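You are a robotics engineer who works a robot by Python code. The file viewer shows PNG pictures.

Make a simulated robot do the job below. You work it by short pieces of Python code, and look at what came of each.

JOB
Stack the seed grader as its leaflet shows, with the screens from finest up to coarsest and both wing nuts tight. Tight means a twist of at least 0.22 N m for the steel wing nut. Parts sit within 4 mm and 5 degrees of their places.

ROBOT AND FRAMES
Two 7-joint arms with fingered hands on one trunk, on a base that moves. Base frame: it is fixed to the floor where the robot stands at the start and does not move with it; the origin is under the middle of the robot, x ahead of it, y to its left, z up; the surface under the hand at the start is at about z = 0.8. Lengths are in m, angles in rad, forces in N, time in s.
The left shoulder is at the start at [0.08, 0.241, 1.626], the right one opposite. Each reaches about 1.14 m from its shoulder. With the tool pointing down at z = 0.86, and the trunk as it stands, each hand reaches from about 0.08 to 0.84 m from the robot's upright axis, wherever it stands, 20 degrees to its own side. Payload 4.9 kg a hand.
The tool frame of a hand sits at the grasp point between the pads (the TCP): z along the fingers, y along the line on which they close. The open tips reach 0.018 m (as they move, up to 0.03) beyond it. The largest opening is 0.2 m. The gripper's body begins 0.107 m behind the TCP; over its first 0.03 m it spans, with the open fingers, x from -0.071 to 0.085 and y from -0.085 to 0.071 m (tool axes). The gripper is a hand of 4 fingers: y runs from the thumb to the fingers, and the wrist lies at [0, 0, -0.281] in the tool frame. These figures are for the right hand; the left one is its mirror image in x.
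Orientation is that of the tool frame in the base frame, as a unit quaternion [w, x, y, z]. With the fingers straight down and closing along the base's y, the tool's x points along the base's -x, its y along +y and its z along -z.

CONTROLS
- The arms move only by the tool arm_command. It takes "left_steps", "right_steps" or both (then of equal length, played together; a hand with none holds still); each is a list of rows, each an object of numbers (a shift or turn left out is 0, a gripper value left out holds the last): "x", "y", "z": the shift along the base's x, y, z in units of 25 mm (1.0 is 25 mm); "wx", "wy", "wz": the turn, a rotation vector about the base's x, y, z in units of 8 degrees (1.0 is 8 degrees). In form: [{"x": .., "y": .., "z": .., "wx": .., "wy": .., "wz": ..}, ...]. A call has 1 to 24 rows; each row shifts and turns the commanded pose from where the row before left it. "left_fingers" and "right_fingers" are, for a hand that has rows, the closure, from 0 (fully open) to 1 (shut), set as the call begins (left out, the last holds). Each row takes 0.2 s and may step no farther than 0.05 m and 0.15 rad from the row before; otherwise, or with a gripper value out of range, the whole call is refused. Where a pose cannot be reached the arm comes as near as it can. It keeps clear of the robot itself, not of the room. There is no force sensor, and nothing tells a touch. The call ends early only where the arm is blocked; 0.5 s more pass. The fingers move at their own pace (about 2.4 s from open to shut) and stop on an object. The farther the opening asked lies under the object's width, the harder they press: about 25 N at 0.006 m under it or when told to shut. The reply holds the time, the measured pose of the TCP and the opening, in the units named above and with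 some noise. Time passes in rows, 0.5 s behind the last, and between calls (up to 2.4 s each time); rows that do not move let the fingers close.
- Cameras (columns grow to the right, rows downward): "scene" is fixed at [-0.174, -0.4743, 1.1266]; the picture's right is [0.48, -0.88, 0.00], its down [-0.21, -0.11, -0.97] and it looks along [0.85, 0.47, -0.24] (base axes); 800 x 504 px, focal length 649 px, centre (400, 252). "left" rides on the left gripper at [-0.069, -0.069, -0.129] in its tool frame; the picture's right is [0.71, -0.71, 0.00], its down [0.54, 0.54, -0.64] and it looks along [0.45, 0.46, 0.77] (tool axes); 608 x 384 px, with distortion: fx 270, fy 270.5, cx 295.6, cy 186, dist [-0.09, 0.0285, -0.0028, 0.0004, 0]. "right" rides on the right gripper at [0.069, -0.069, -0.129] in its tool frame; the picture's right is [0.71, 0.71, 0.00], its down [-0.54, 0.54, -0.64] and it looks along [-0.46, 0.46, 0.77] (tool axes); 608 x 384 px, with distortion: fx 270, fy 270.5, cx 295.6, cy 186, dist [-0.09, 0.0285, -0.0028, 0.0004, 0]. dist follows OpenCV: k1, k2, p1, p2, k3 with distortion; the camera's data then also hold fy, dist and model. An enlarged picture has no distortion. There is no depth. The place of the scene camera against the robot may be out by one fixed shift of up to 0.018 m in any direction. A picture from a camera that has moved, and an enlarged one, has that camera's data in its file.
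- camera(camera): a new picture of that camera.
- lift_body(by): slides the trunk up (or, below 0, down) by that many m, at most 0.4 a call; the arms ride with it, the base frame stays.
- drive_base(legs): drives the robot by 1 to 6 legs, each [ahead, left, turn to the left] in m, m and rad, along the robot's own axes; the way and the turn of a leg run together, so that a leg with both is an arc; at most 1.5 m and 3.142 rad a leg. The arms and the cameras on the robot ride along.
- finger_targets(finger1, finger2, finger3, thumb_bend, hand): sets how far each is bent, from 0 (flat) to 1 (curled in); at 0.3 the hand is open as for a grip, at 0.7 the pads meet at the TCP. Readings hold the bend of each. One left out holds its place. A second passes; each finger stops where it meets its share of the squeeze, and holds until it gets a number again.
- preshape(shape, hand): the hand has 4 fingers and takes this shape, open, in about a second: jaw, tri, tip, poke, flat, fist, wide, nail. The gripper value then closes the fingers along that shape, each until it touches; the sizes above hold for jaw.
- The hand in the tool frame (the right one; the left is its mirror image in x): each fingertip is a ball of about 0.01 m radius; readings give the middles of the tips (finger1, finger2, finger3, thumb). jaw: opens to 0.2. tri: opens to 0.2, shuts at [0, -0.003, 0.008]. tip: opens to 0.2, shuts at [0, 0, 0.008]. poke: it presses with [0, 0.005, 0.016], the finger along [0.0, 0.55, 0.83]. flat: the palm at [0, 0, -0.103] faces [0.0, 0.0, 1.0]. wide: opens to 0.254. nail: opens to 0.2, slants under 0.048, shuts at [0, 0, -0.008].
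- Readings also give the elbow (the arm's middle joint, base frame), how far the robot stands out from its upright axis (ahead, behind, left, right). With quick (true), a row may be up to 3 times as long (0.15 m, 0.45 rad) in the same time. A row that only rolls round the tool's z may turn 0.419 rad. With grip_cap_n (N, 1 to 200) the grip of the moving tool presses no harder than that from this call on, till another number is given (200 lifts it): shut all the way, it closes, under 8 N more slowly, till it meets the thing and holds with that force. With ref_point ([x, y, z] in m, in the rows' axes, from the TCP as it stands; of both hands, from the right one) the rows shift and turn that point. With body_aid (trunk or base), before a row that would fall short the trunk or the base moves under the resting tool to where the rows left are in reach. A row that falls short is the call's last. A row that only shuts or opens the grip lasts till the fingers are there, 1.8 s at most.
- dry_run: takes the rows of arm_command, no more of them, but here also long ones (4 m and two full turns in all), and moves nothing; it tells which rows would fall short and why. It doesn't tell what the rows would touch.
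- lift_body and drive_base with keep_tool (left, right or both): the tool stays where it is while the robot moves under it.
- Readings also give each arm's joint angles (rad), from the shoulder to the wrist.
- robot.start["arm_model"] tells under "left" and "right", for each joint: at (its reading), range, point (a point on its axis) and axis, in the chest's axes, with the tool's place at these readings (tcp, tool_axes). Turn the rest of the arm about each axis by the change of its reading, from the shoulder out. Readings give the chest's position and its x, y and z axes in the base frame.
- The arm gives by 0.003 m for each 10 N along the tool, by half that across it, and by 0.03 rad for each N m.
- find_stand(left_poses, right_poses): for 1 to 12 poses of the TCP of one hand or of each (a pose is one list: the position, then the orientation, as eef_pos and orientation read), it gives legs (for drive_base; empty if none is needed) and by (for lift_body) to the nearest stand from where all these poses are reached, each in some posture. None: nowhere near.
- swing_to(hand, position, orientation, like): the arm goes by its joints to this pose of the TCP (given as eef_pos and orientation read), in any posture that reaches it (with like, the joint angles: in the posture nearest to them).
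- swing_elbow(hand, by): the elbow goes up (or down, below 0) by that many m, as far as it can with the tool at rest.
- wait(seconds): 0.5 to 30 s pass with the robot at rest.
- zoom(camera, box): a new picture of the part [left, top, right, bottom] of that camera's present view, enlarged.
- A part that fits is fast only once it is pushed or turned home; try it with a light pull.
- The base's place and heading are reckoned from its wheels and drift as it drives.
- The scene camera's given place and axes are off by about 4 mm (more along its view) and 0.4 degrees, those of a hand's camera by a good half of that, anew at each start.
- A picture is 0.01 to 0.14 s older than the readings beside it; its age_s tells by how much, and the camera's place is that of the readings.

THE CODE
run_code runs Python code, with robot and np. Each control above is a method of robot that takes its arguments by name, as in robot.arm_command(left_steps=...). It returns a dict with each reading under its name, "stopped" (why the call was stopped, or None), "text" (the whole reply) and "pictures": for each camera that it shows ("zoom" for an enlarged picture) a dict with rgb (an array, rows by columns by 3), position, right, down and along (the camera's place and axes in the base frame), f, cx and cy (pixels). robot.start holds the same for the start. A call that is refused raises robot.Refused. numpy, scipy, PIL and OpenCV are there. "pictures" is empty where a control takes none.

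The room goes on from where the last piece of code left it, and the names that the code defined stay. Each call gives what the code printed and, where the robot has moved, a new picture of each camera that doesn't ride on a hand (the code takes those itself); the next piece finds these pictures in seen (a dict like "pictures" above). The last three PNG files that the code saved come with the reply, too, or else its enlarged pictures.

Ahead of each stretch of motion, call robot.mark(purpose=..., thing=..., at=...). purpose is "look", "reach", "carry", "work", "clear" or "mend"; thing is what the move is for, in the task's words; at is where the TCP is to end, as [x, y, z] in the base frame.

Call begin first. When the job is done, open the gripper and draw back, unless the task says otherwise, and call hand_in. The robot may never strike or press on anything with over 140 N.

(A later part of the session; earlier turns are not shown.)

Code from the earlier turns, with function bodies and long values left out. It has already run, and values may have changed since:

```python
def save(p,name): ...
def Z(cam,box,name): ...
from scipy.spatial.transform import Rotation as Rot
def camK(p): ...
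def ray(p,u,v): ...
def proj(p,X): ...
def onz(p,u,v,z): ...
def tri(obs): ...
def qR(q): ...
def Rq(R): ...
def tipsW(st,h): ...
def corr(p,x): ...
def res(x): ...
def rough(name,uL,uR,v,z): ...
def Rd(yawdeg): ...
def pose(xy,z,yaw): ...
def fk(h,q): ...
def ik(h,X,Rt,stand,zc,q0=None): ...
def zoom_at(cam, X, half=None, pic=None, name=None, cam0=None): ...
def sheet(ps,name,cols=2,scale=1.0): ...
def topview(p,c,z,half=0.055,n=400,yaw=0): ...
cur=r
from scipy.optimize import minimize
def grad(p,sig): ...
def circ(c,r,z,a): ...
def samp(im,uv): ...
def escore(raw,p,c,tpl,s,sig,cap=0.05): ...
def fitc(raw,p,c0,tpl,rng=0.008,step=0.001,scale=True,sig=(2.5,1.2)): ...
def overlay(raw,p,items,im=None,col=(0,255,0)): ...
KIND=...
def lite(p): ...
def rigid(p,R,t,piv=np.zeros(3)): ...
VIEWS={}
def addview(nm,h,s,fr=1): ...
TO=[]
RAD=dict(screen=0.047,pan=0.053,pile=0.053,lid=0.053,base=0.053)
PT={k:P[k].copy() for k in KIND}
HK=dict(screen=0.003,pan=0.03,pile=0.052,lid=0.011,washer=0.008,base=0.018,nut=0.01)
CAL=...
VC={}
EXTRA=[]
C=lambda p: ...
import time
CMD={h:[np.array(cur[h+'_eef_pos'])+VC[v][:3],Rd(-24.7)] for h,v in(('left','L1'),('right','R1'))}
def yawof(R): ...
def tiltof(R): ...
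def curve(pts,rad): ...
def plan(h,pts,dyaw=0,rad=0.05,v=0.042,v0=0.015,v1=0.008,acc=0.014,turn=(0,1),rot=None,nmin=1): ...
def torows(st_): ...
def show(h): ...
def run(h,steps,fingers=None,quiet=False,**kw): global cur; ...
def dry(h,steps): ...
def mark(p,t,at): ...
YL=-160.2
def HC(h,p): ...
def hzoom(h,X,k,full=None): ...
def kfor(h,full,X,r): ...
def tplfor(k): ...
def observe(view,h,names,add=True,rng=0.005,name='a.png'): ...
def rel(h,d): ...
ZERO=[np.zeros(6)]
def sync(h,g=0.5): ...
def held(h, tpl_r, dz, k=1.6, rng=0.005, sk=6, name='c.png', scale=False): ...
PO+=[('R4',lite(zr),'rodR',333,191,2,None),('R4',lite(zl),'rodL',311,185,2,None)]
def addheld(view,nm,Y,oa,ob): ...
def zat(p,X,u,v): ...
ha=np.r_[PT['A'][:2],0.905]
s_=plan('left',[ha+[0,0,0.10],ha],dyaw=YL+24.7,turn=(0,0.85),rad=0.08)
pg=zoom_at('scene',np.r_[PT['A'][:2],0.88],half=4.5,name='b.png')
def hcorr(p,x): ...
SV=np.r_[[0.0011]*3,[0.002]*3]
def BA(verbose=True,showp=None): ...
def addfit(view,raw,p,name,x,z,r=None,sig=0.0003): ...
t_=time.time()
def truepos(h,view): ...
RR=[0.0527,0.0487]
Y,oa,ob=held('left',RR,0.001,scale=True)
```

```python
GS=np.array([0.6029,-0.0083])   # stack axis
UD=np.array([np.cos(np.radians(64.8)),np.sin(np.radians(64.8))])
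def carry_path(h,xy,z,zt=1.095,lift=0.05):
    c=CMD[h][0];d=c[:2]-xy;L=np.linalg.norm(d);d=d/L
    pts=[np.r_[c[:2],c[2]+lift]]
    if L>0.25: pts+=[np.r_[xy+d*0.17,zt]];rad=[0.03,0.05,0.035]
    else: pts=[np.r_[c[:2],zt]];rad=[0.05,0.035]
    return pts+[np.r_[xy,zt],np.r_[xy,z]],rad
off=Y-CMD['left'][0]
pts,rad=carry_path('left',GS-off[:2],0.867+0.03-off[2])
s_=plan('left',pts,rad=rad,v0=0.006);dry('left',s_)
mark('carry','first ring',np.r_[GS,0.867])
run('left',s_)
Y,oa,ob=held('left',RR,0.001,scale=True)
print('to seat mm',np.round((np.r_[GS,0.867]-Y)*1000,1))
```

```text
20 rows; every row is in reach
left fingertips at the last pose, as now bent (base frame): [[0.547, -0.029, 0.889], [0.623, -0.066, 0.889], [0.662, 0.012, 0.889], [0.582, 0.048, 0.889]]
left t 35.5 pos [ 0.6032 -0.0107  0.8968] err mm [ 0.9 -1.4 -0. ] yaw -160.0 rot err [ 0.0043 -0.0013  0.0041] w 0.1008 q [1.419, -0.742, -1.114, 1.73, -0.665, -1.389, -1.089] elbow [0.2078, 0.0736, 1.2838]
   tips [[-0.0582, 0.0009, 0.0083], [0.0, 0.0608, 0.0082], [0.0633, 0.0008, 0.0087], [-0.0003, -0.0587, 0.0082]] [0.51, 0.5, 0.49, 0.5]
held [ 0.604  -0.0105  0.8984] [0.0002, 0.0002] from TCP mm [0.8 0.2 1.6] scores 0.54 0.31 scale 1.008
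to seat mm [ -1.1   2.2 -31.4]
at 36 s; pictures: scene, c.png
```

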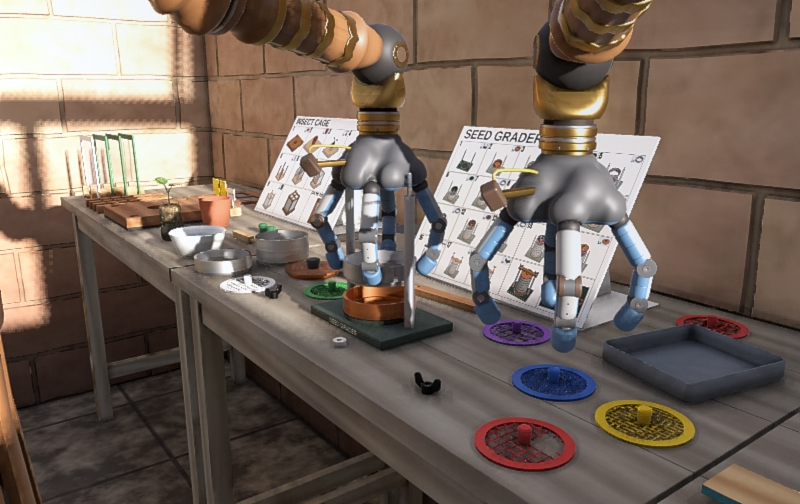

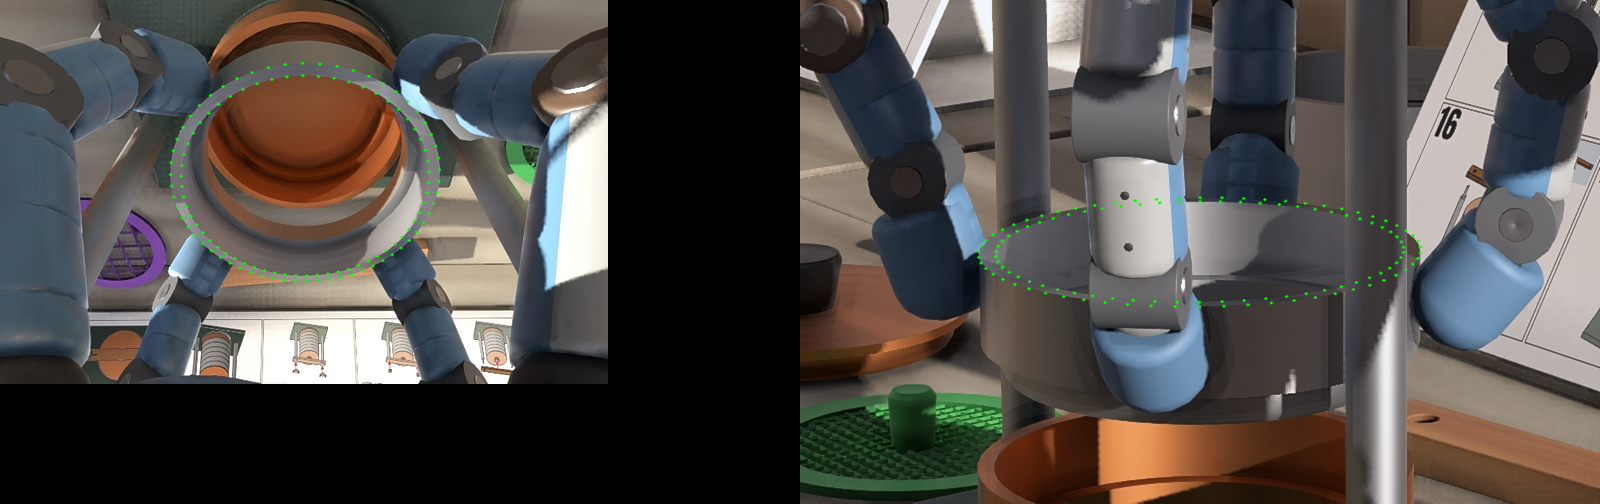

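```python
def jointfit(pics,X0,radii,rng=0.003,zr=0.003,dzs=None):
    # pics: list of (raw, corrected cam, weight)
    dzs=dzs or [0]*len(radii)
    def f(y,sg): 
        X=X0+np.array(y)/1000;return -sum(w*escore(raw,p,X[:2],[(r_,X[2]+dz) for r_,dz in zip(radii,dzs)],1,sg) for raw,p,w in pics)
    g=np.arange(-rng,rng+1e-9,0.001)*1000;gz=np.arange(-zr,zr+1e-9,0.001)*1000
    b=min((f((i,j,k),2.5),i,j,k) for i in g for j in g for k in gz);y=np.array(b[1:])
    for sg in(2.5,1.3):y=minimize(f,y,args=(sg,),method='Nelder-Mead',options=dict(initial_simplex=np.vstack([y,y+np.eye(3)*0.4]),xatol=0.02,fatol=0.01)).x
    X=X0+y/1000
    return X,[round(escore(raw,p,X[:2],[(r_,X[2]+dz) for r_,dz in zip(radii,dzs)],1,1.3)/180/len(radii),2) for raw,p,w in pics]
def both(h,Xh,rh,Xt,rt,k=1.35,sk=5,name='c.png',rng=0.003):
    mid=(np.array(Xh)+np.array(Xt))/2
    a=hzoom(h,mid,k);b=zoom_at('scene',mid,half=sk);pics=[(a,HC(h,a),1),(b,C(b),1)]
    H_,s1=jointfit(pics,np.array(Xh),rh,rng=rng);T_,s2=jointfit(pics,np.array(Xt),rt,rng=0.002,zr=0.002)
    ims=[overlay(raw,p,[(T_,r_,T_[2]) for r_ in rt],im=overlay(raw,p,[(H_,r_,H_[2]) for r_ in rh]),col=(255,0,255)) for raw,p,w in pics]
    sheet(ims,name);print('held',H_,s1,'target',T_,s2,'target-held mm',np.round((T_-H_)*1000,1))
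    return H_,T_
H_,T_=both('left',Y,RR,np.r_[GS,0.845],RR)
```

```text
held [ 0.604  -0.0105  0.8983] [np.float64(0.53), np.float64(0.32)] target [ 0.6022 -0.0097  0.8455] [np.float64(0.54), np.float64(0.47)] target-held mm [ -1.8   0.8 -52.8]
at 36 s; pictures: c.png
```

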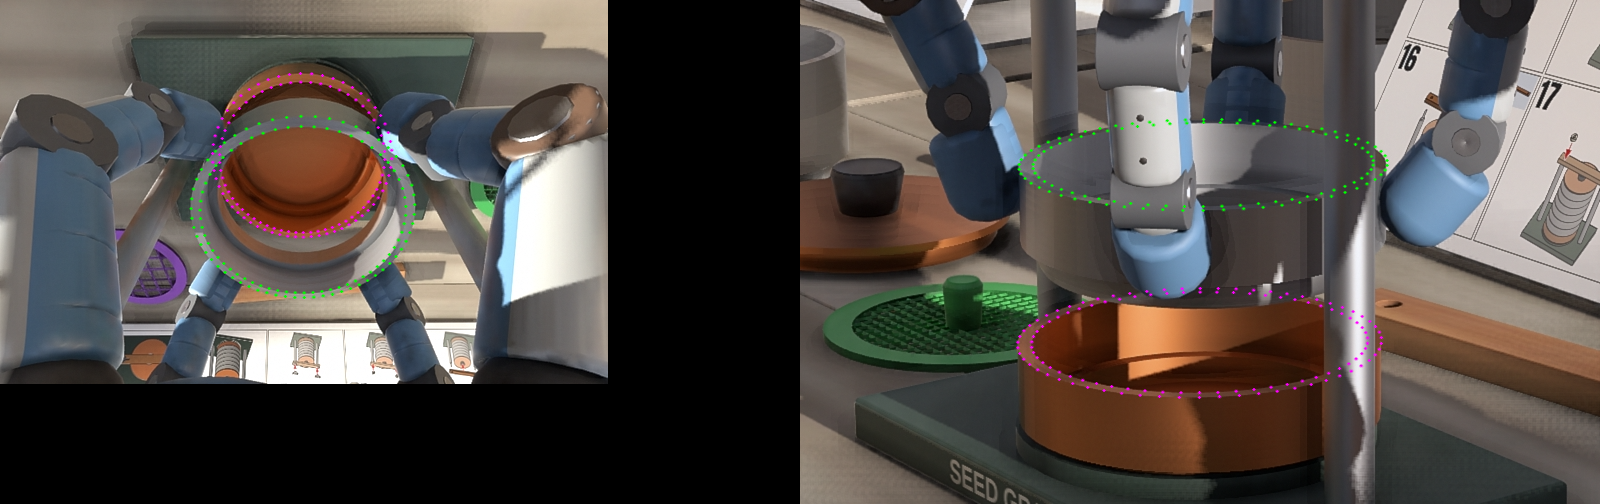

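```python
def setdown(h,d):
    d=np.array(d);run(h,plan(h,[rel(h,[d[0],d[1],min(d[2]+0.016,-0.002)]),rel(h,d)],rad=0.006,v=0.012,v0=0.008,v1=0.004,acc=0.004))
d=np.array([-0.0016,0.0012,-0.0306]);setdown('left',d)
H_,T_=both('left',H_+d,RR,np.r_[GS,0.845],RR[:1],sk=6)
zoom_at('scene',np.r_[GS,0.845],half=6,name='b.png');
```

```text
left t 36.7 pos [ 0.6    -0.0091  0.8668] err mm [-0.7 -1.   0.6] yaw -160.0 rot err [ 0.0043 -0.0013  0.0041] w 0.1008 q [1.421, -0.712, -1.098, 1.66, -0.642, -1.337, -1.066] elbow [0.2126, 0.0796, 1.2749]
   tips [[-0.0582, 0.0009, 0.0083], [0.0, 0.0608, 0.0082], [0.0625, 0.0022, 0.0078], [-0.0003, -0.0587, 0.0082]] [0.51, 0.5, 0.49, 0.5]
held [ 0.603  -0.0083  0.8684] [np.float64(0.6), np.float64(0.35)] target [ 0.6024 -0.0088  0.8468] [np.float64(0.42), np.float64(0.42)] target-held mm [ -0.6  -0.6 -21.6]
at 37 s; pictures: scene, c.png, b.png
```

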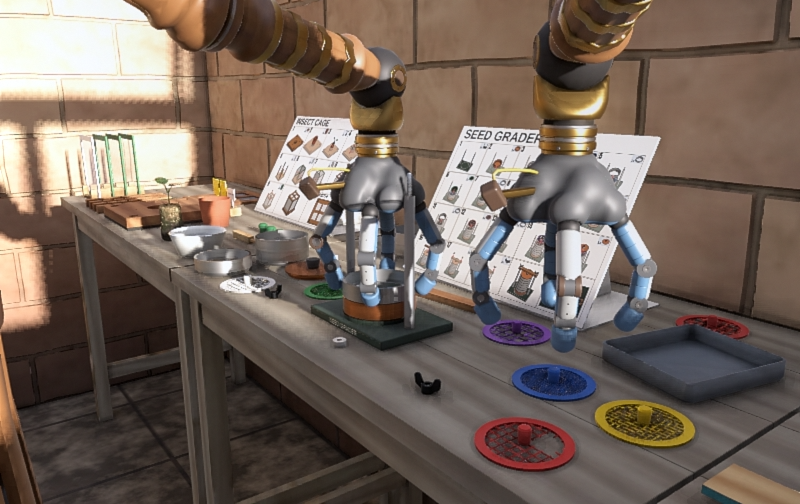

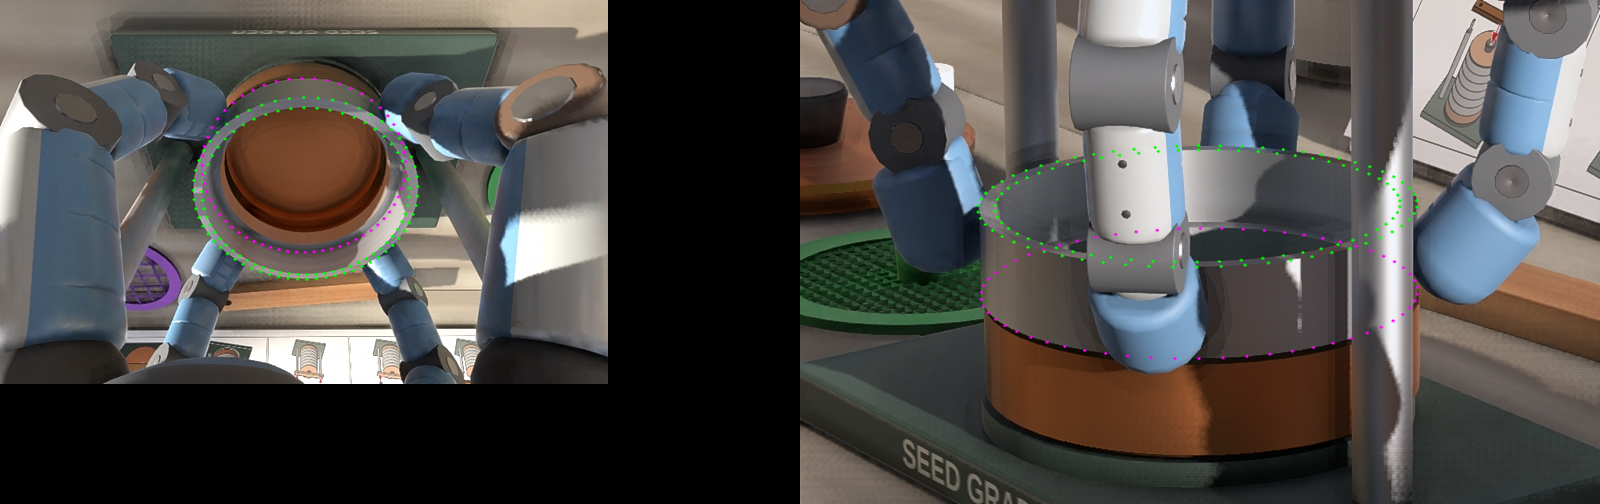

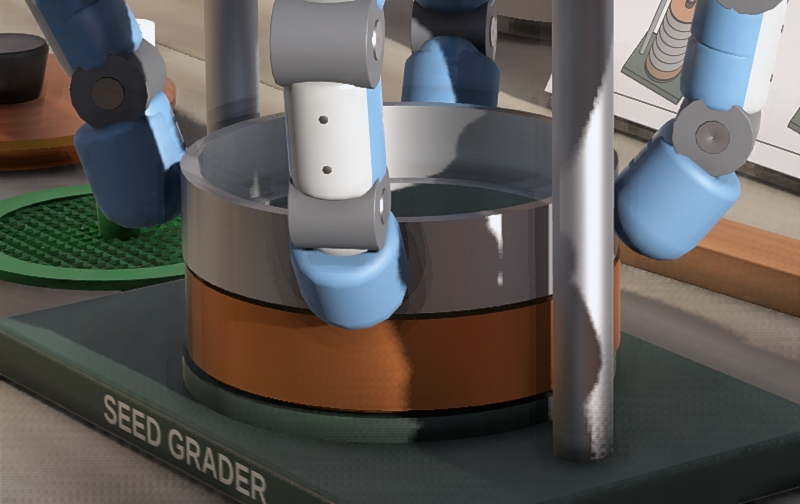

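```python
def leave_path(h,xy,z,zt=1.095):
    c=CMD[h][0];d=np.array(xy)-c[:2];L=np.linalg.norm(d);d=d/L
    if L>0.25: return [np.r_[c[:2],zt],np.r_[c[:2]+d*0.15,zt],np.r_[xy,z+0.05],np.r_[xy,z]],[0.035,0.05,0.04]
    return [np.r_[c[:2],zt],np.r_[xy,zt],np.r_[xy,z]],[0.035,0.06]
def release_go(h,thing,nxt,xy,z,zg,fingers=0.38,dz=0,**kw):
    # let go, rise out of the rods, and travel on to above the next part
    pts,rad=leave_path(h,xy,z);c=CMD[h][0].copy()
    s_=plan(h,pts,rad=rad,v0=0.006,**kw)
    mark('clear',thing,np.r_[xy,z])
    run(h,ZERO*2+s_,fingers=fingers)
    mark('reach',nxt,np.r_[xy,zg])
def stackfit(z,radii=RR,name='b.png'):
    b=zoom_at('scene',np.r_[GS,z-0.01],half=6);p=C(b)
    d=GS-p['position'][:2];d/=np.linalg.norm(d);n=np.array([d[1],-d[0]])
    fn=lambda y,sg:-escore(b,p,GS+n*y[0]/1000,[(r_,z+y[1]/1000) for r_ in radii],1,sg)
    best=min((fn((i,j),2.5),i,j) for i in np.arange(-4,4.1,0.5) for j in np.arange(-5,5.1,0.5))
    y=minimize(fn,best[1:],args=(1.2,),method='Nelder-Mead',options=dict(initial_simplex=np.array(best[1:])+np.array([[0,0],[.3,0],[0,.3]]),xatol=0.01)).x
    print('stack rim z %.4f, right of axis %.1f mm'%(z+y[1]/1000,y[0]));save(b,name);return z+y[1]/1000
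release_go('left','first ring','second ring',PT['A'][:2],0.885,0.83)
ztop=stackfit(0.8675)
PT['A2']=np.r_[PT['A'][:2],0.831];KIND['A2']='pan'
o=observe('L9','left',['A2','B'])
```

```text
left t 42.6 pos [0.7169 0.4011 0.8862] err mm [0.3 1.  1.2] yaw -160.0 rot err [0.002  0.0003 0.0041] w 0.1236 q [1.522, -0.229, -0.738, 1.801, -0.154, -1.628, -1.597] elbow [0.3274, 0.2564, 1.1847]
   tips [[-0.0708, -0.0001, 0.008], [0.0004, 0.0716, 0.0073], [0.0725, 0.0005, 0.008], [0.0003, -0.0715, 0.0084]] [0.45, 0.45, 0.45, 0.45]
stack rim z 0.8671, right of axis 0.3 mm
A2 d mm [0.6 1.6] scale 1.005 score 0.67
B d mm [1.1 1.2] scale 1.005 score 0.57
at 43 s; pictures: scene, b.png, a.png
```

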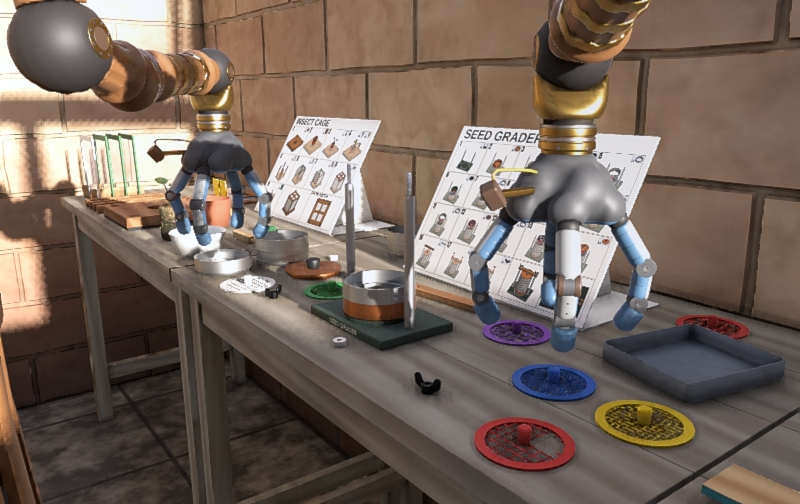

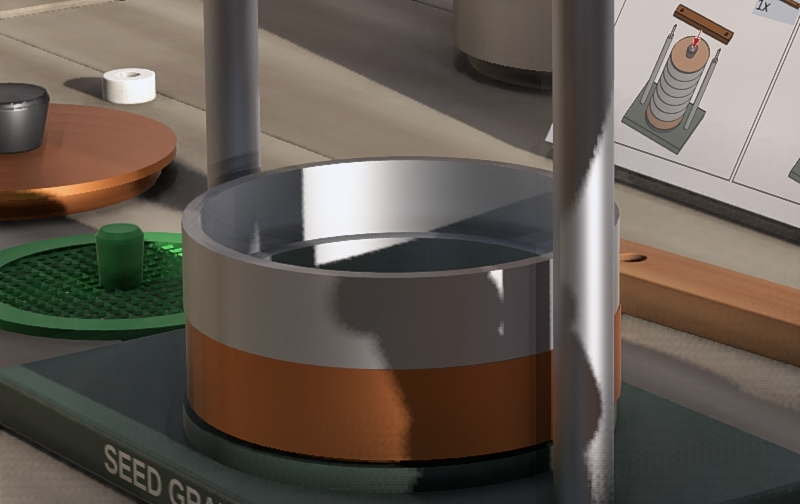

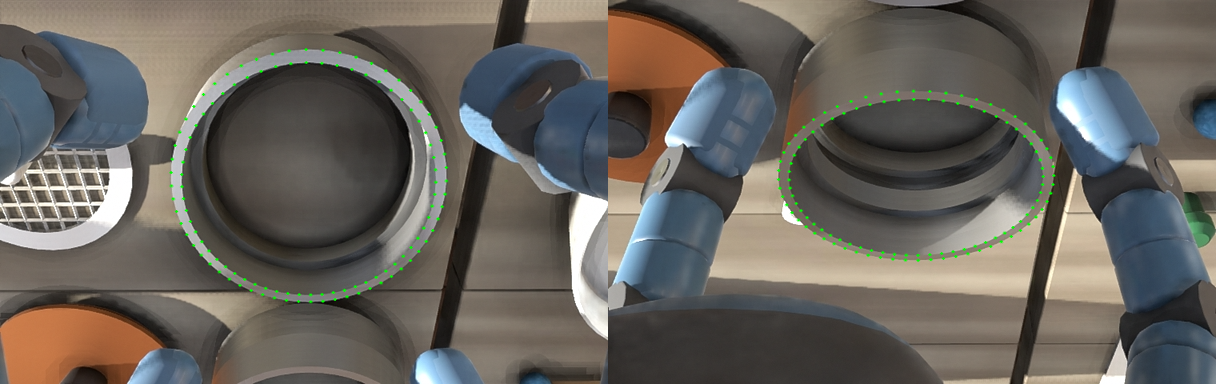

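```python
b=zoom_at('scene',np.r_[GS,ztop-0.01],half=6);p=C(b)
az=np.arctan2(*(GS-p['position'][:2])[::-1]);arc=az+np.linspace(-0.5,0.9,60)
for dz in np.arange(-0.024,-0.014,0.0005): print(round(dz,4),round(escore(b,p,GS,[(0.0487,ztop+dz,arc)],1,1.0)/60,2),end='; ')
a=hzoom('left',PT['A2'],2.0);pa=HC('left',a);cA=o['A2'][:2];arc2=np.radians(-25.2)+np.linspace(-1.2,1.2,80)
print()
for dz in np.arange(-0.024,-0.014,0.0005): print(round(dz,4),round(escore(a,pa,cA,[(0.0487,0.831+dz,arc2)],1,1.0)/80,2),end='; ')
print()
for r_ in np.arange(0.038,0.049,0.0005): print(round(r_,4),round(escore(a,pa,cA,[(r_,0.831-0.019)],1,1.0)/180,2),end='; ')
print()
ZT=float(CAL['zt'][0])
mark('reach','blue screen',np.r_[PT['blue'][:2],ZT+0.023])
run('right',plan('right',[np.r_[PT['blue'][:2],ZT+0.045],np.r_[PT['blue'][:2],ZT+0.0245]],rad=0.02,v=0.016),fingers=0.84)
pg=zoom_at('scene',np.r_[PT['blue'][:2],0.835],half=4.5,name='b.png');a=hzoom('right',np.r_[PT['blue'][:2],0.815],1.6);save(a,'a.png')
print(proj(C(pg),tipsW(cur,'right')))
```

```text
-0.024 0.18; -0.0235 0.18; -0.023 0.16; -0.0225 0.14; -0.022 0.12; -0.0215 0.15; -0.021 0.37; -0.0205 0.53; -0.02 0.37; -0.0195 0.29; -0.019 0.53; -0.0185 0.34; -0.018 0.09; -0.0175 0.09; -0.017 0.09; -0.0165 0.11; -0.016 0.1; -0.0155 0.11; -0.015 0.12; -0.0145 0.12; 
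-0.024 0.27; -0.0235 0.27; -0.023 0.27; -0.0225 0.27; -0.022 0.27; -0.0215 0.26; -0.021 0.25; -0.0205 0.24; -0.02 0.22; -0.0195 0.25; -0.019 0.3; -0.0185 0.34; -0.018 0.35; -0.0175 0.35; -0.017 0.33; -0.0165 0.31; -0.016 0.3; -0.0155 0.31; -0.015 0.31; -0.0145 0.3; 
0.038 0.27; 0.0385 0.25; 0.039 0.26; 0.0395 0.27; 0.04 0.25; 0.0405 0.24; 0.041 0.26; 0.0415 0.29; 0.042 0.3; 0.0425 0.33; 0.043 0.4; 0.0435 0.51; 0.044 0.54; 0.0445 0.42; 0.045 0.27; 0.0455 0.26; 0.046 0.25; 0.0465 0.23; 0.047 0.21; 0.0475 0.21; 0.048 0.26; 0.0485 0.33; 0.049 0.36; 
right t 44.0 pos [ 0.5194 -0.2899  0.8254] err mm [ 1.3  0.2 -0.5] yaw -70.0 rot err [0.0028 0.0005 0.0026] w 0.0388 q [1.136, 0.805, -2.14, 1.56, 0.724, -1.161, 0.066] elbow [0.1705, -0.4136, 1.2985]
   tips [[0.0303, -0.0003, 0.0086], [0.0001, 0.0311, 0.0091], [-0.0312, 0.0005, 0.0086], [0.0004, -0.0278, 0.0077]] [0.61, 0.61, 0.61, 0.63]
[[276.4772 310.0142]
 [386.7455 270.3012]
 [521.948  323.106 ]
 [404.5533 359.3932]]
at 44 s; pictures: scene, b.png, a.png
```

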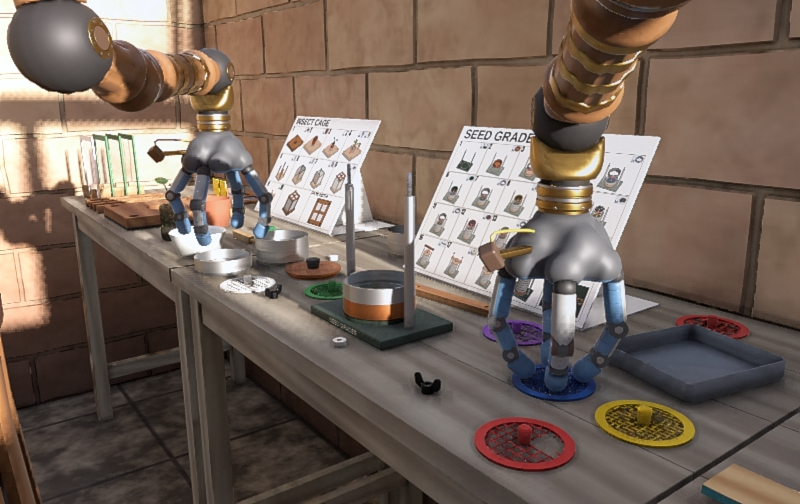

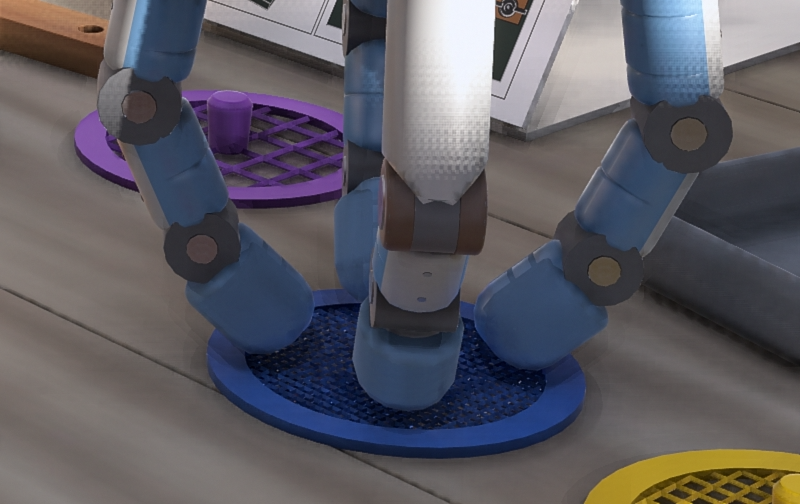

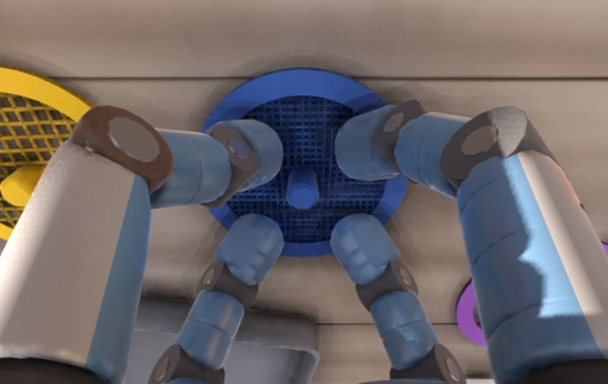

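```python
run('right',[np.array([-0.0004,0,-0.0012,0,0,0])]+ZERO,fingers=1.0,grip_cap_n=12)
pg=zoom_at('scene',np.r_[PT['blue'][:2],0.835],half=4.5,name='b.png');a=hzoom('right',np.r_[PT['blue'][:2],0.815],2.4);save(a,'a.png')
```

```text
right t 45.0 pos [ 0.5174 -0.2898  0.8245] err mm [-0.3  0.3 -0.2] yaw -70.0 rot err [0.0028 0.0005 0.0026] w 0.013 q [1.138, 0.805, -2.142, 1.56, 0.723, -1.159, 0.066] elbow [0.1681, -0.4127, 1.3008]
   tips [[0.0162, 0.0001, 0.0092], [0.0002, 0.0183, 0.0083], [-0.0179, 0.0006, 0.007], [-0.0006, -0.0157, 0.0074]] [0.67, 0.67, 0.67, 0.68]
at 45 s; pictures: scene, b.png, a.png
```

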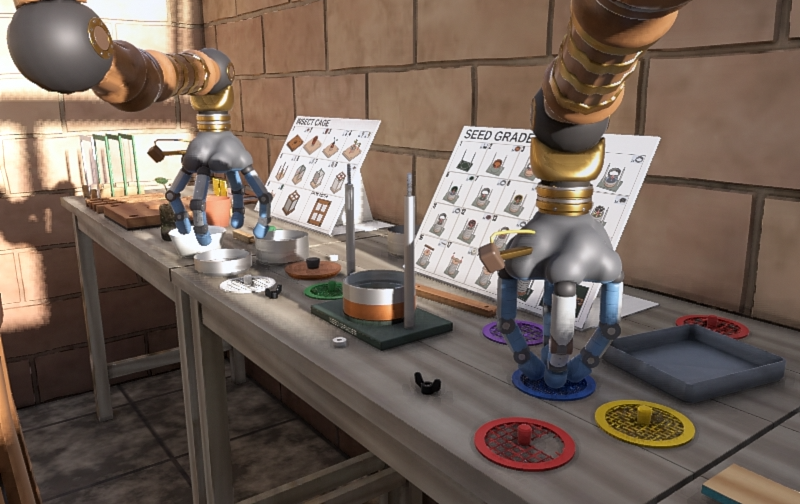

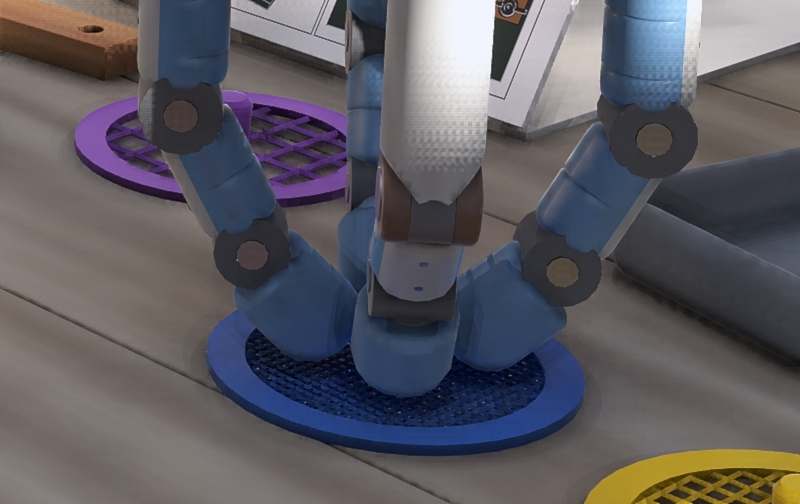

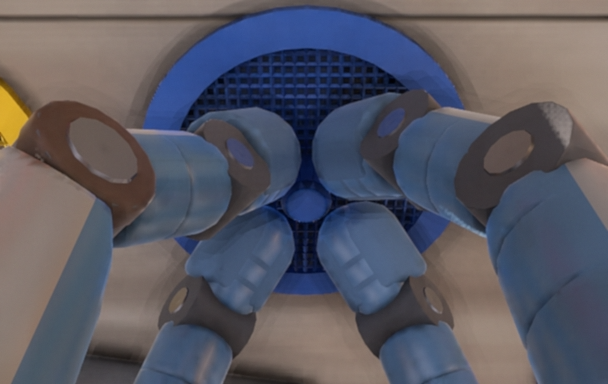

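```python
RS=[0.0472,0.0378]
def carry(h,thing,Y,zseat,above=0.03,xy=None,dyaw=0,turn=(0.1,0.7),lift=0.05):
    # Y: the held part's rim centre now; it is taken to `above` over zseat on the stack's axis
    xy=GS if xy is None else xy
    off=np.array(Y)-CMD[h][0];off=Rot.from_euler('z',dyaw,degrees=True).apply(off)
    pts,rad=carry_path(h,xy-off[:2],zseat+above-off[2],lift=lift)
    s_=plan(h,pts,rad=rad,v0=0.006,dyaw=dyaw,turn=turn)
    t=robot.dry_run(**{h+'_steps':torows(s_[:24])})['text']
    if 'every row is in reach' not in t: print(t);raise RuntimeError('reach')
    mark('carry',thing,np.r_[xy,zseat-off[2]])
    run(h,s_);return np.r_[xy,zseat+above]
Yh=carry('right','blue screen',PT['blue'],ztop-0.016)
H_,T_=both('right',Yh,RS,np.r_[GS,ztop],RR)
```

```text
right t 49.6 pos [ 0.6031 -0.0069  0.8989] err mm [ 0.6  1.4 -2.6] yaw -70.0 rot err [0.0028 0.0005 0.0026] w 0.0074 q [0.522, 0.681, -1.862, 1.63, 0.653, -1.433, 0.536] elbow [0.3207, -0.303, 1.2725]
   tips [[0.0137, -0.0002, 0.0088], [0.001, 0.0151, 0.0076], [-0.0146, 0.0003, 0.008], [0.0001, -0.0117, 0.0074]] [0.69, 0.68, 0.68, 0.69]
held [ 0.6055 -0.0061  0.879 ] [np.float64(0.35), np.float64(0.29)] target [ 0.6047 -0.0076  0.8667] [np.float64(0.42), np.float64(0.38)] target-held mm [ -0.9  -1.5 -12.4]
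at 50 s; pictures: scene, c.png
```

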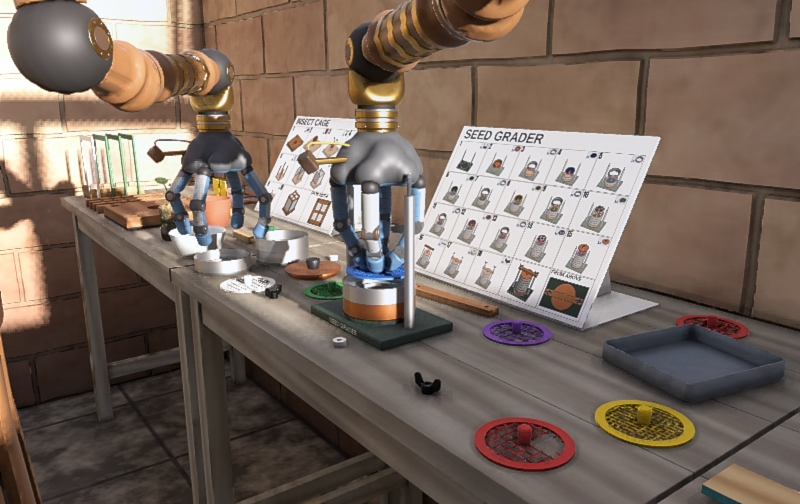

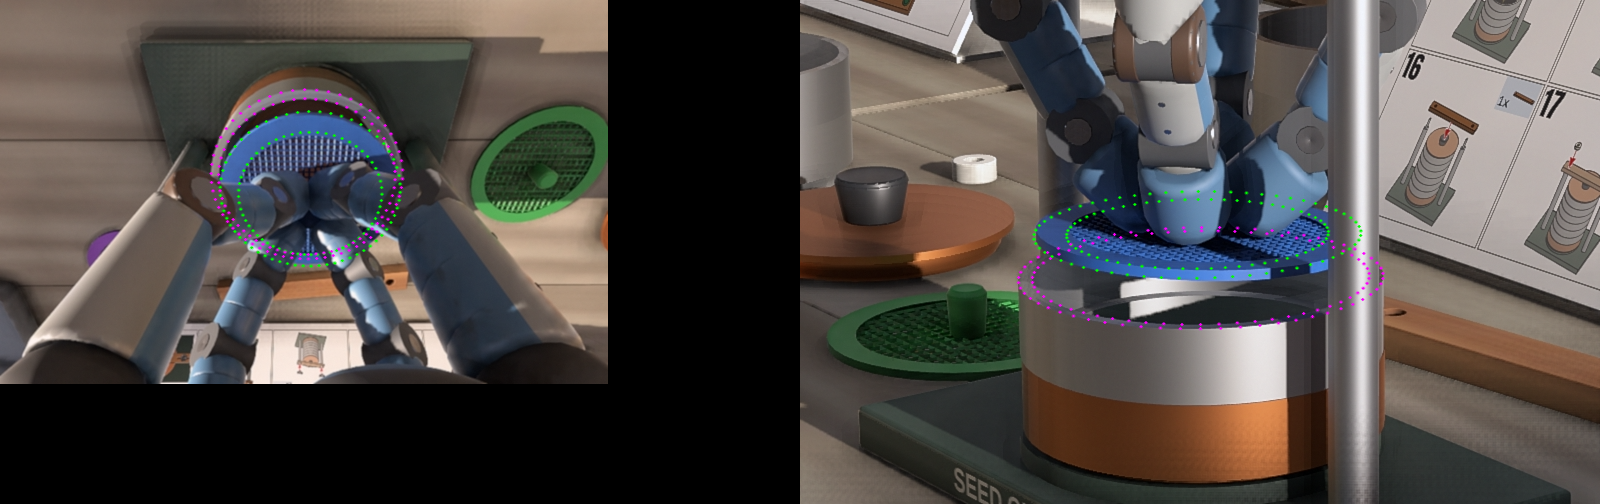

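```python
def setdown(h,d,clear=0.016):
    d=np.array(d);run(h,plan(h,[rel(h,[d[0],d[1],min(d[2]+clear,-0.002)]),rel(h,d)],rad=0.005,v=0.012,v0=0.008,v1=0.004,acc=0.004))
d=T_-H_+[0,0,-0.016];setdown('right',d,clear=0.023)
H_,T_=both('right',H_+d,RS,np.r_[GS,ztop],RR,sk=6,k=1.8)
```

```text
right t 50.7 pos [ 0.6028 -0.0094  0.8711] err mm [ 1.2  0.4 -2. ] yaw -70.0 rot err [0.0011 0.0016 0.0026] w 0.0085 q [0.513, 0.656, -1.869, 1.56, 0.635, -1.379, 0.513] elbow [0.3196, -0.2956, 1.2637]
   tips [[0.0137, -0.0002, 0.0088], [0.001, 0.0151, 0.0076], [-0.0146, 0.0003, 0.008], [0.0001, -0.0117, 0.0074]] [0.69, 0.68, 0.68, 0.68]
held [ 0.606  -0.0102  0.8515] [np.float64(0.32), np.float64(0.13)] target [ 0.6034 -0.0076  0.8669] [np.float64(0.47), np.float64(0.33)] target-held mm [-2.5  2.6 15.4]
at 51 s; pictures: scene, c.png
```

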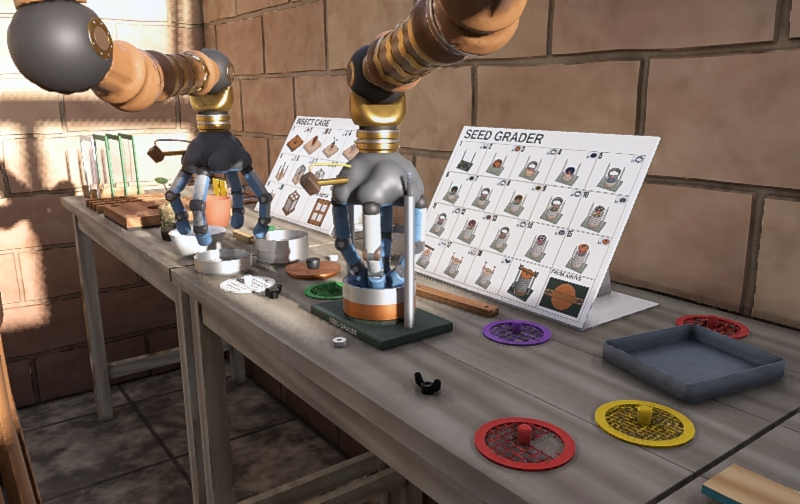

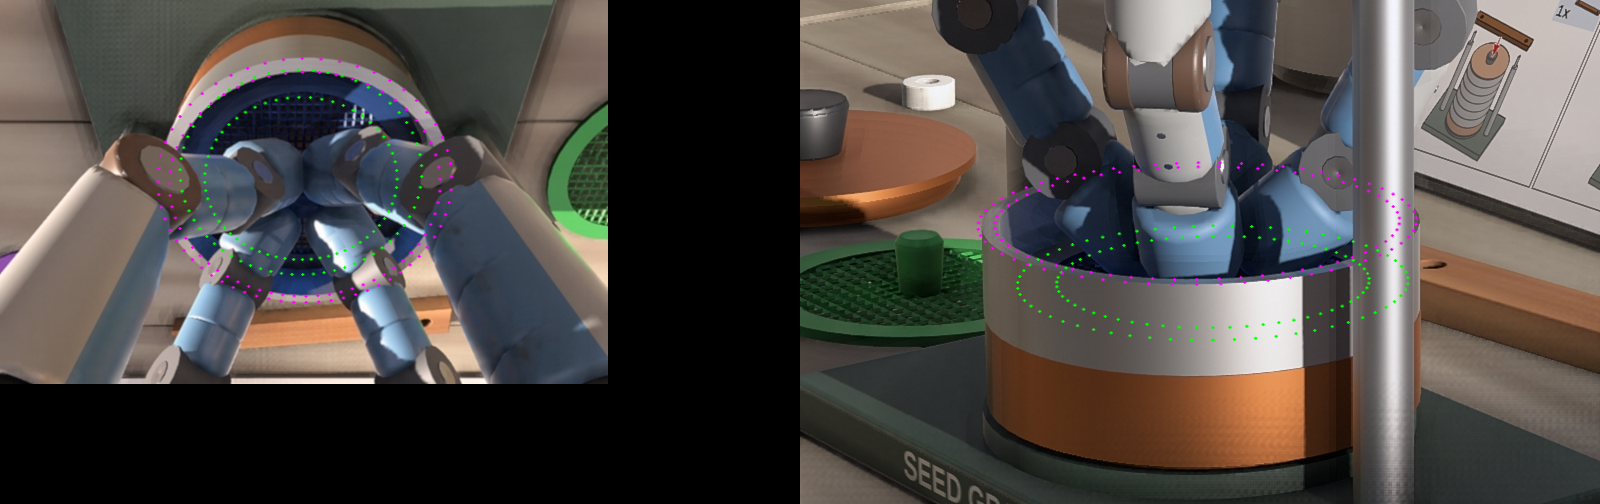

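```python
sync('right',0.5)
release_go('right','blue screen','yellow screen',PT['yellow'][:2],0.875,ZT+0.023,fingers=0.885)
ztop=stackfit(0.8671)
o=observe('R10','right',['yellow'],add=False)
```

```text
right t 57.1 pos [ 0.4684 -0.3956  0.8747] err mm [ 2.   1.1 -0.3] yaw -70.0 rot err [0.0028 0.0005 0.0026] w 0.0225 q [1.333, 0.941, -2.149, 1.653, 0.827, -1.166, -0.108] elbow [0.0984, -0.454, 1.3469]
   tips [[0.021, 0.0, 0.0076], [-0.0003, 0.0204, 0.0093], [-0.0222, -0.0008, 0.0077], [0.0003, -0.0212, 0.0075]] [0.65, 0.65, 0.65, 0.65]
stack rim z 0.8671, right of axis 0.5 mm
yellow d mm [-2.2 -0.5] scale 1.000 score 0.51
at 57 s; pictures: scene, b.png, a.png
```

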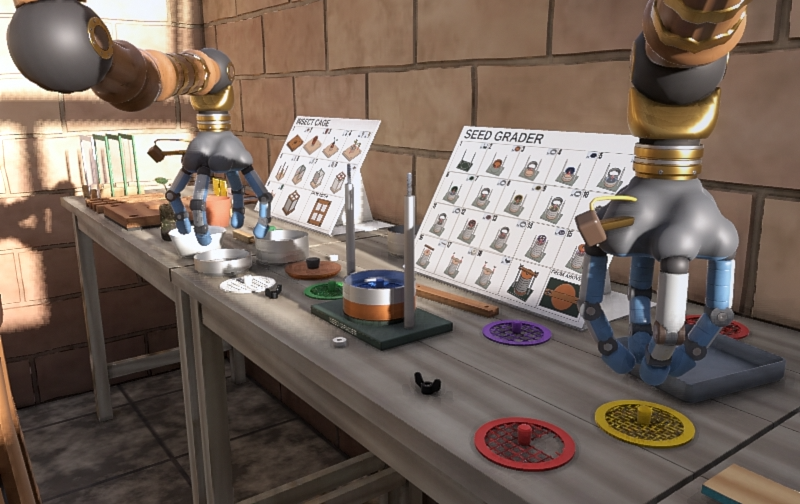

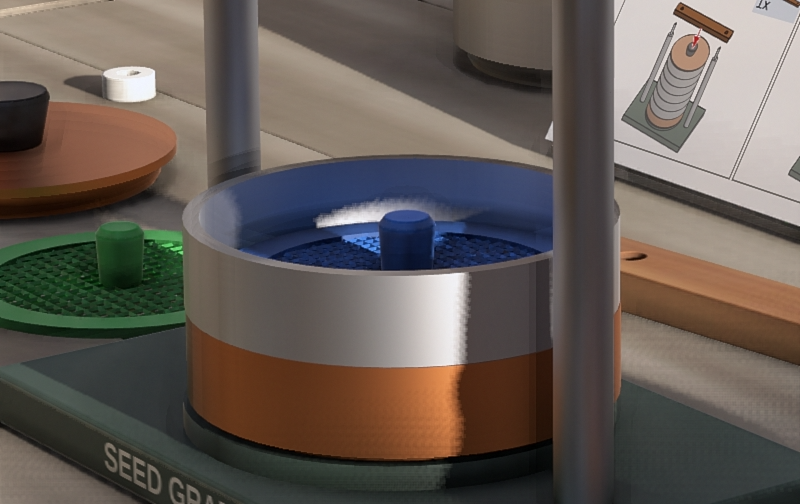

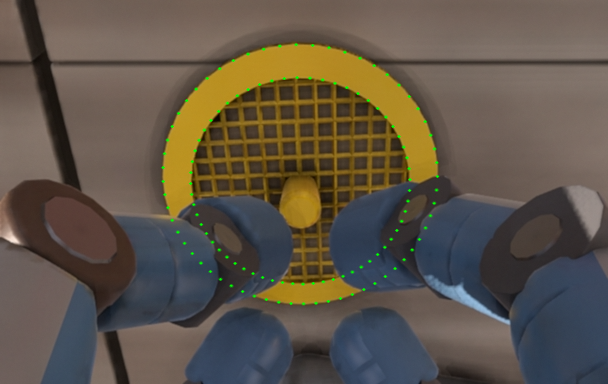

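```python
def aim(h,name,x,reading=None):
    # make the commanded place agree with what the hand's camera saw of the part
    reading=np.array(cur[h+'_eef_pos']) if reading is None else np.array(reading)
    CMD[h][0][:2]=PT[name][:2]-(np.array(x[:2])-reading[:2]);CMD[h][0][2]=0.5*(CMD[h][0][2]+reading[2])
aim('right','yellow',o['yellow'])
aim('left','A2',[0.7172,0.4017],[0.7169,0.4011,0.8862])
def gripring(h,name,thing):
    X=PT[name];mark('reach',thing,np.r_[X[:2],X[2]-0.001])
    run(h,plan(h,[np.r_[X[:2],X[2]+0.022],np.r_[X[:2],X[2]-0.001]],rad=0.015),quiet=True)
    run(h,ZERO,fingers=1.0,grip_cap_n=15)
    assert 0.095<cur[h+'_width']<0.106
    T=np.array(cur[h+'_eef_pos']);R=qR(cur[h+'_orientation']);tp=np.array(cur[h+'_fingertips'])
    off=R@np.array([(tp[0,0]+tp[2,0])/2,(tp[1,1]+tp[3,1])/2,0]);print('off-centre mm',np.round(off*1000,1))
    return X.copy()
Y=gripring('left','A2','second ring')
Yh=carry('left','second ring',Y,ztop+0.022)
H_,T_=both('left',Yh,RR,np.r_[GS,ztop],RR,rng=0.004)
```

```text
left t 59.5 pos [0.7171 0.4013 0.8295] err mm [ 0.5  1.2 -0.5] yaw -160.0 rot err [ 0.0043 -0.0013  0.0041] w 0.1024 q [1.501, -0.208, -0.714, 1.655, -0.136, -1.494, -1.58] elbow [0.3283, 0.2638, 1.1801]
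   tips [[-0.0598, -0.0001, 0.0082], [-0.0004, 0.0608, 0.0081], [0.0615, 0.0, 0.0083], [-0.0008, -0.0599, 0.0079]] [0.5, 0.49, 0.49, 0.5]
off-centre mm [ 1.  -0.1  0. ]
left t 63.8 pos [ 0.604  -0.0092  0.9187] err mm [ 1.1 -0.9  0.6] yaw -160.0 rot err [ 0.0043 -0.0013  0.0041] w 0.1014 q [1.405, -0.74, -1.134, 1.782, -0.665, -1.445, -1.093] elbow [0.2043, 0.0729, 1.2841]
   tips [[-0.059, -0.0007, 0.008], [-0.0004, 0.0608, 0.0081], [0.0615, 0.0, 0.0083], [0.0, -0.059, 0.0077]] [0.5, 0.5, 0.49, 0.5]
held [ 0.6051 -0.0087  0.9203] [np.float64(0.47), np.float64(0.33)] target [ 0.6023 -0.009   0.8674] [np.float64(0.52), np.float64(0.39)] target-held mm [ -2.8  -0.3 -52.9]
at 64 s; pictures: scene, c.png
```

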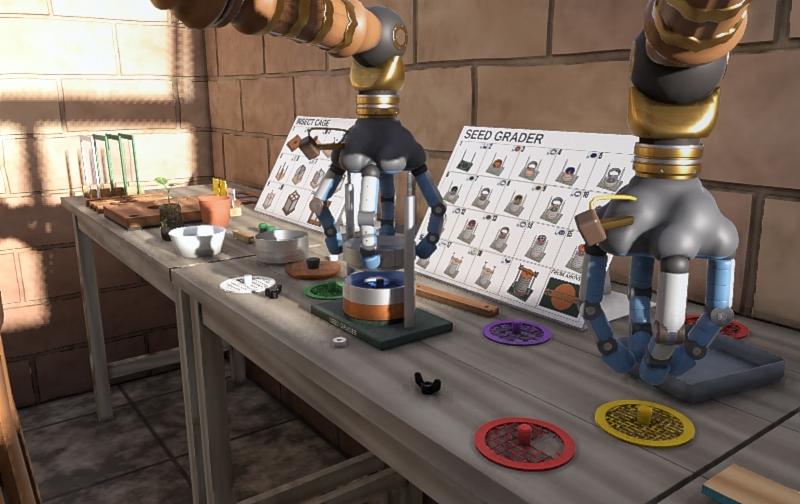

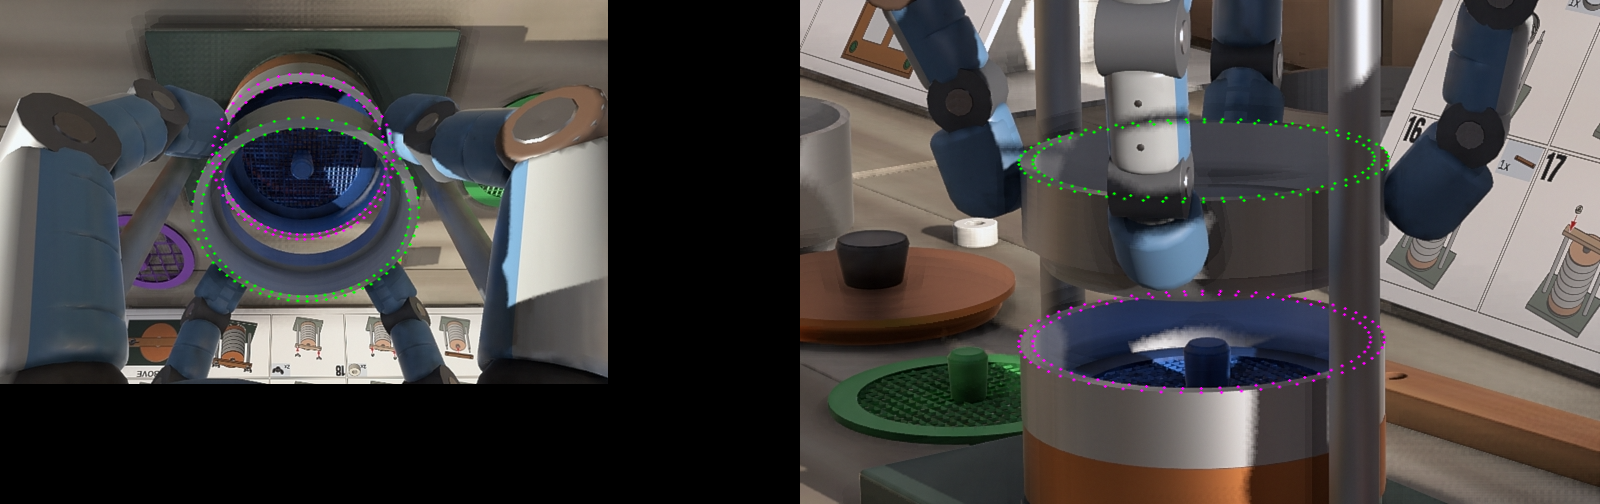

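```python
def seat_ring(h,H_,T_,pitch=0.022):
    d=T_-H_+[0,0,pitch-0.0004];setdown(h,d)
    b=zoom_at('scene',np.r_[GS,T_[2]+0.01],half=6,name='b.png');a=hzoom(h,H_+d,1.6)
    X,s=jointfit([(a,HC(h,a),1),(b,C(b),1)],H_+d,RR,rng=0.002);print('ring now',X,s,'above seat mm %.1f'%((X[2]-ztop-pitch)*1000));return X
X=seat_ring('left',H_,T_)
```

```text
left t 64.9 pos [ 0.5998 -0.0091  0.8867] err mm [-0.3 -0.5 -0.1] yaw -160.0 rot err [ 0.0043 -0.0013  0.0041] w 0.1015 q [1.398, -0.714, -1.112, 1.714, -0.642, -1.388, -1.063] elbow [0.2084, 0.0833, 1.2757]
   tips [[-0.059, -0.0007, 0.008], [0.0007, 0.0607, 0.0076], [0.0615, 0.0, 0.0083], [0.0, -0.059, 0.0077]] [0.51, 0.5, 0.49, 0.5]
ring now [ 0.6006 -0.0092  0.8893] [np.float64(0.57), np.float64(0.3)] above seat mm 0.1
at 65 s; pictures: scene, b.png
```

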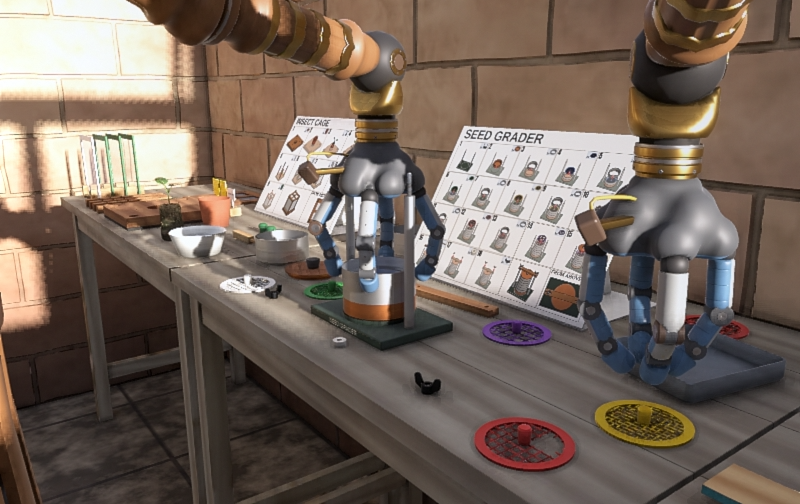

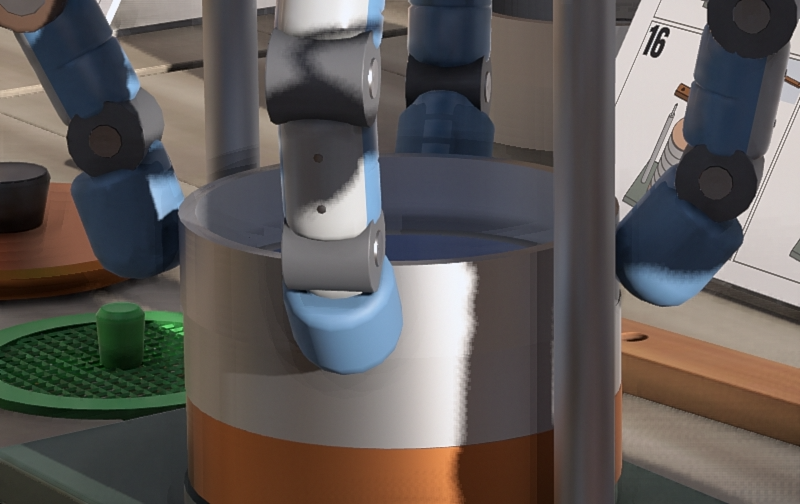

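```python
release_go('left','second ring','green screen',PT['green'][:2],0.89,ZT+0.023)
ztop=stackfit(ztop+0.022)
o=observe('L11','left',['green','lid'],add=False)
```

```text
left t 70.0 pos [0.6971 0.1386 0.8899] err mm [ 0.1  0.5 -0.1] yaw -160.0 rot err [ 0.0063 -0.0009  0.0041] w 0.1238 q [1.618, -0.562, -1.1, 1.766, -0.499, -1.494, -1.34] elbow [0.286, 0.1135, 1.2396]
   tips [[-0.0709, -0.0002, 0.0077], [-0.0003, 0.072, 0.0083], [0.0722, -0.0001, 0.0089], [-0.0004, -0.0719, 0.0078]] [0.45, 0.45, 0.45, 0.45]
stack rim z 0.8888, right of axis -0.1 mm
green d mm [-1.   0.2] scale 1.002 score 0.63
lid d mm [-1.5  0.9] scale 1.015 score 0.42
at 70 s; pictures: scene, b.png, a.png
```

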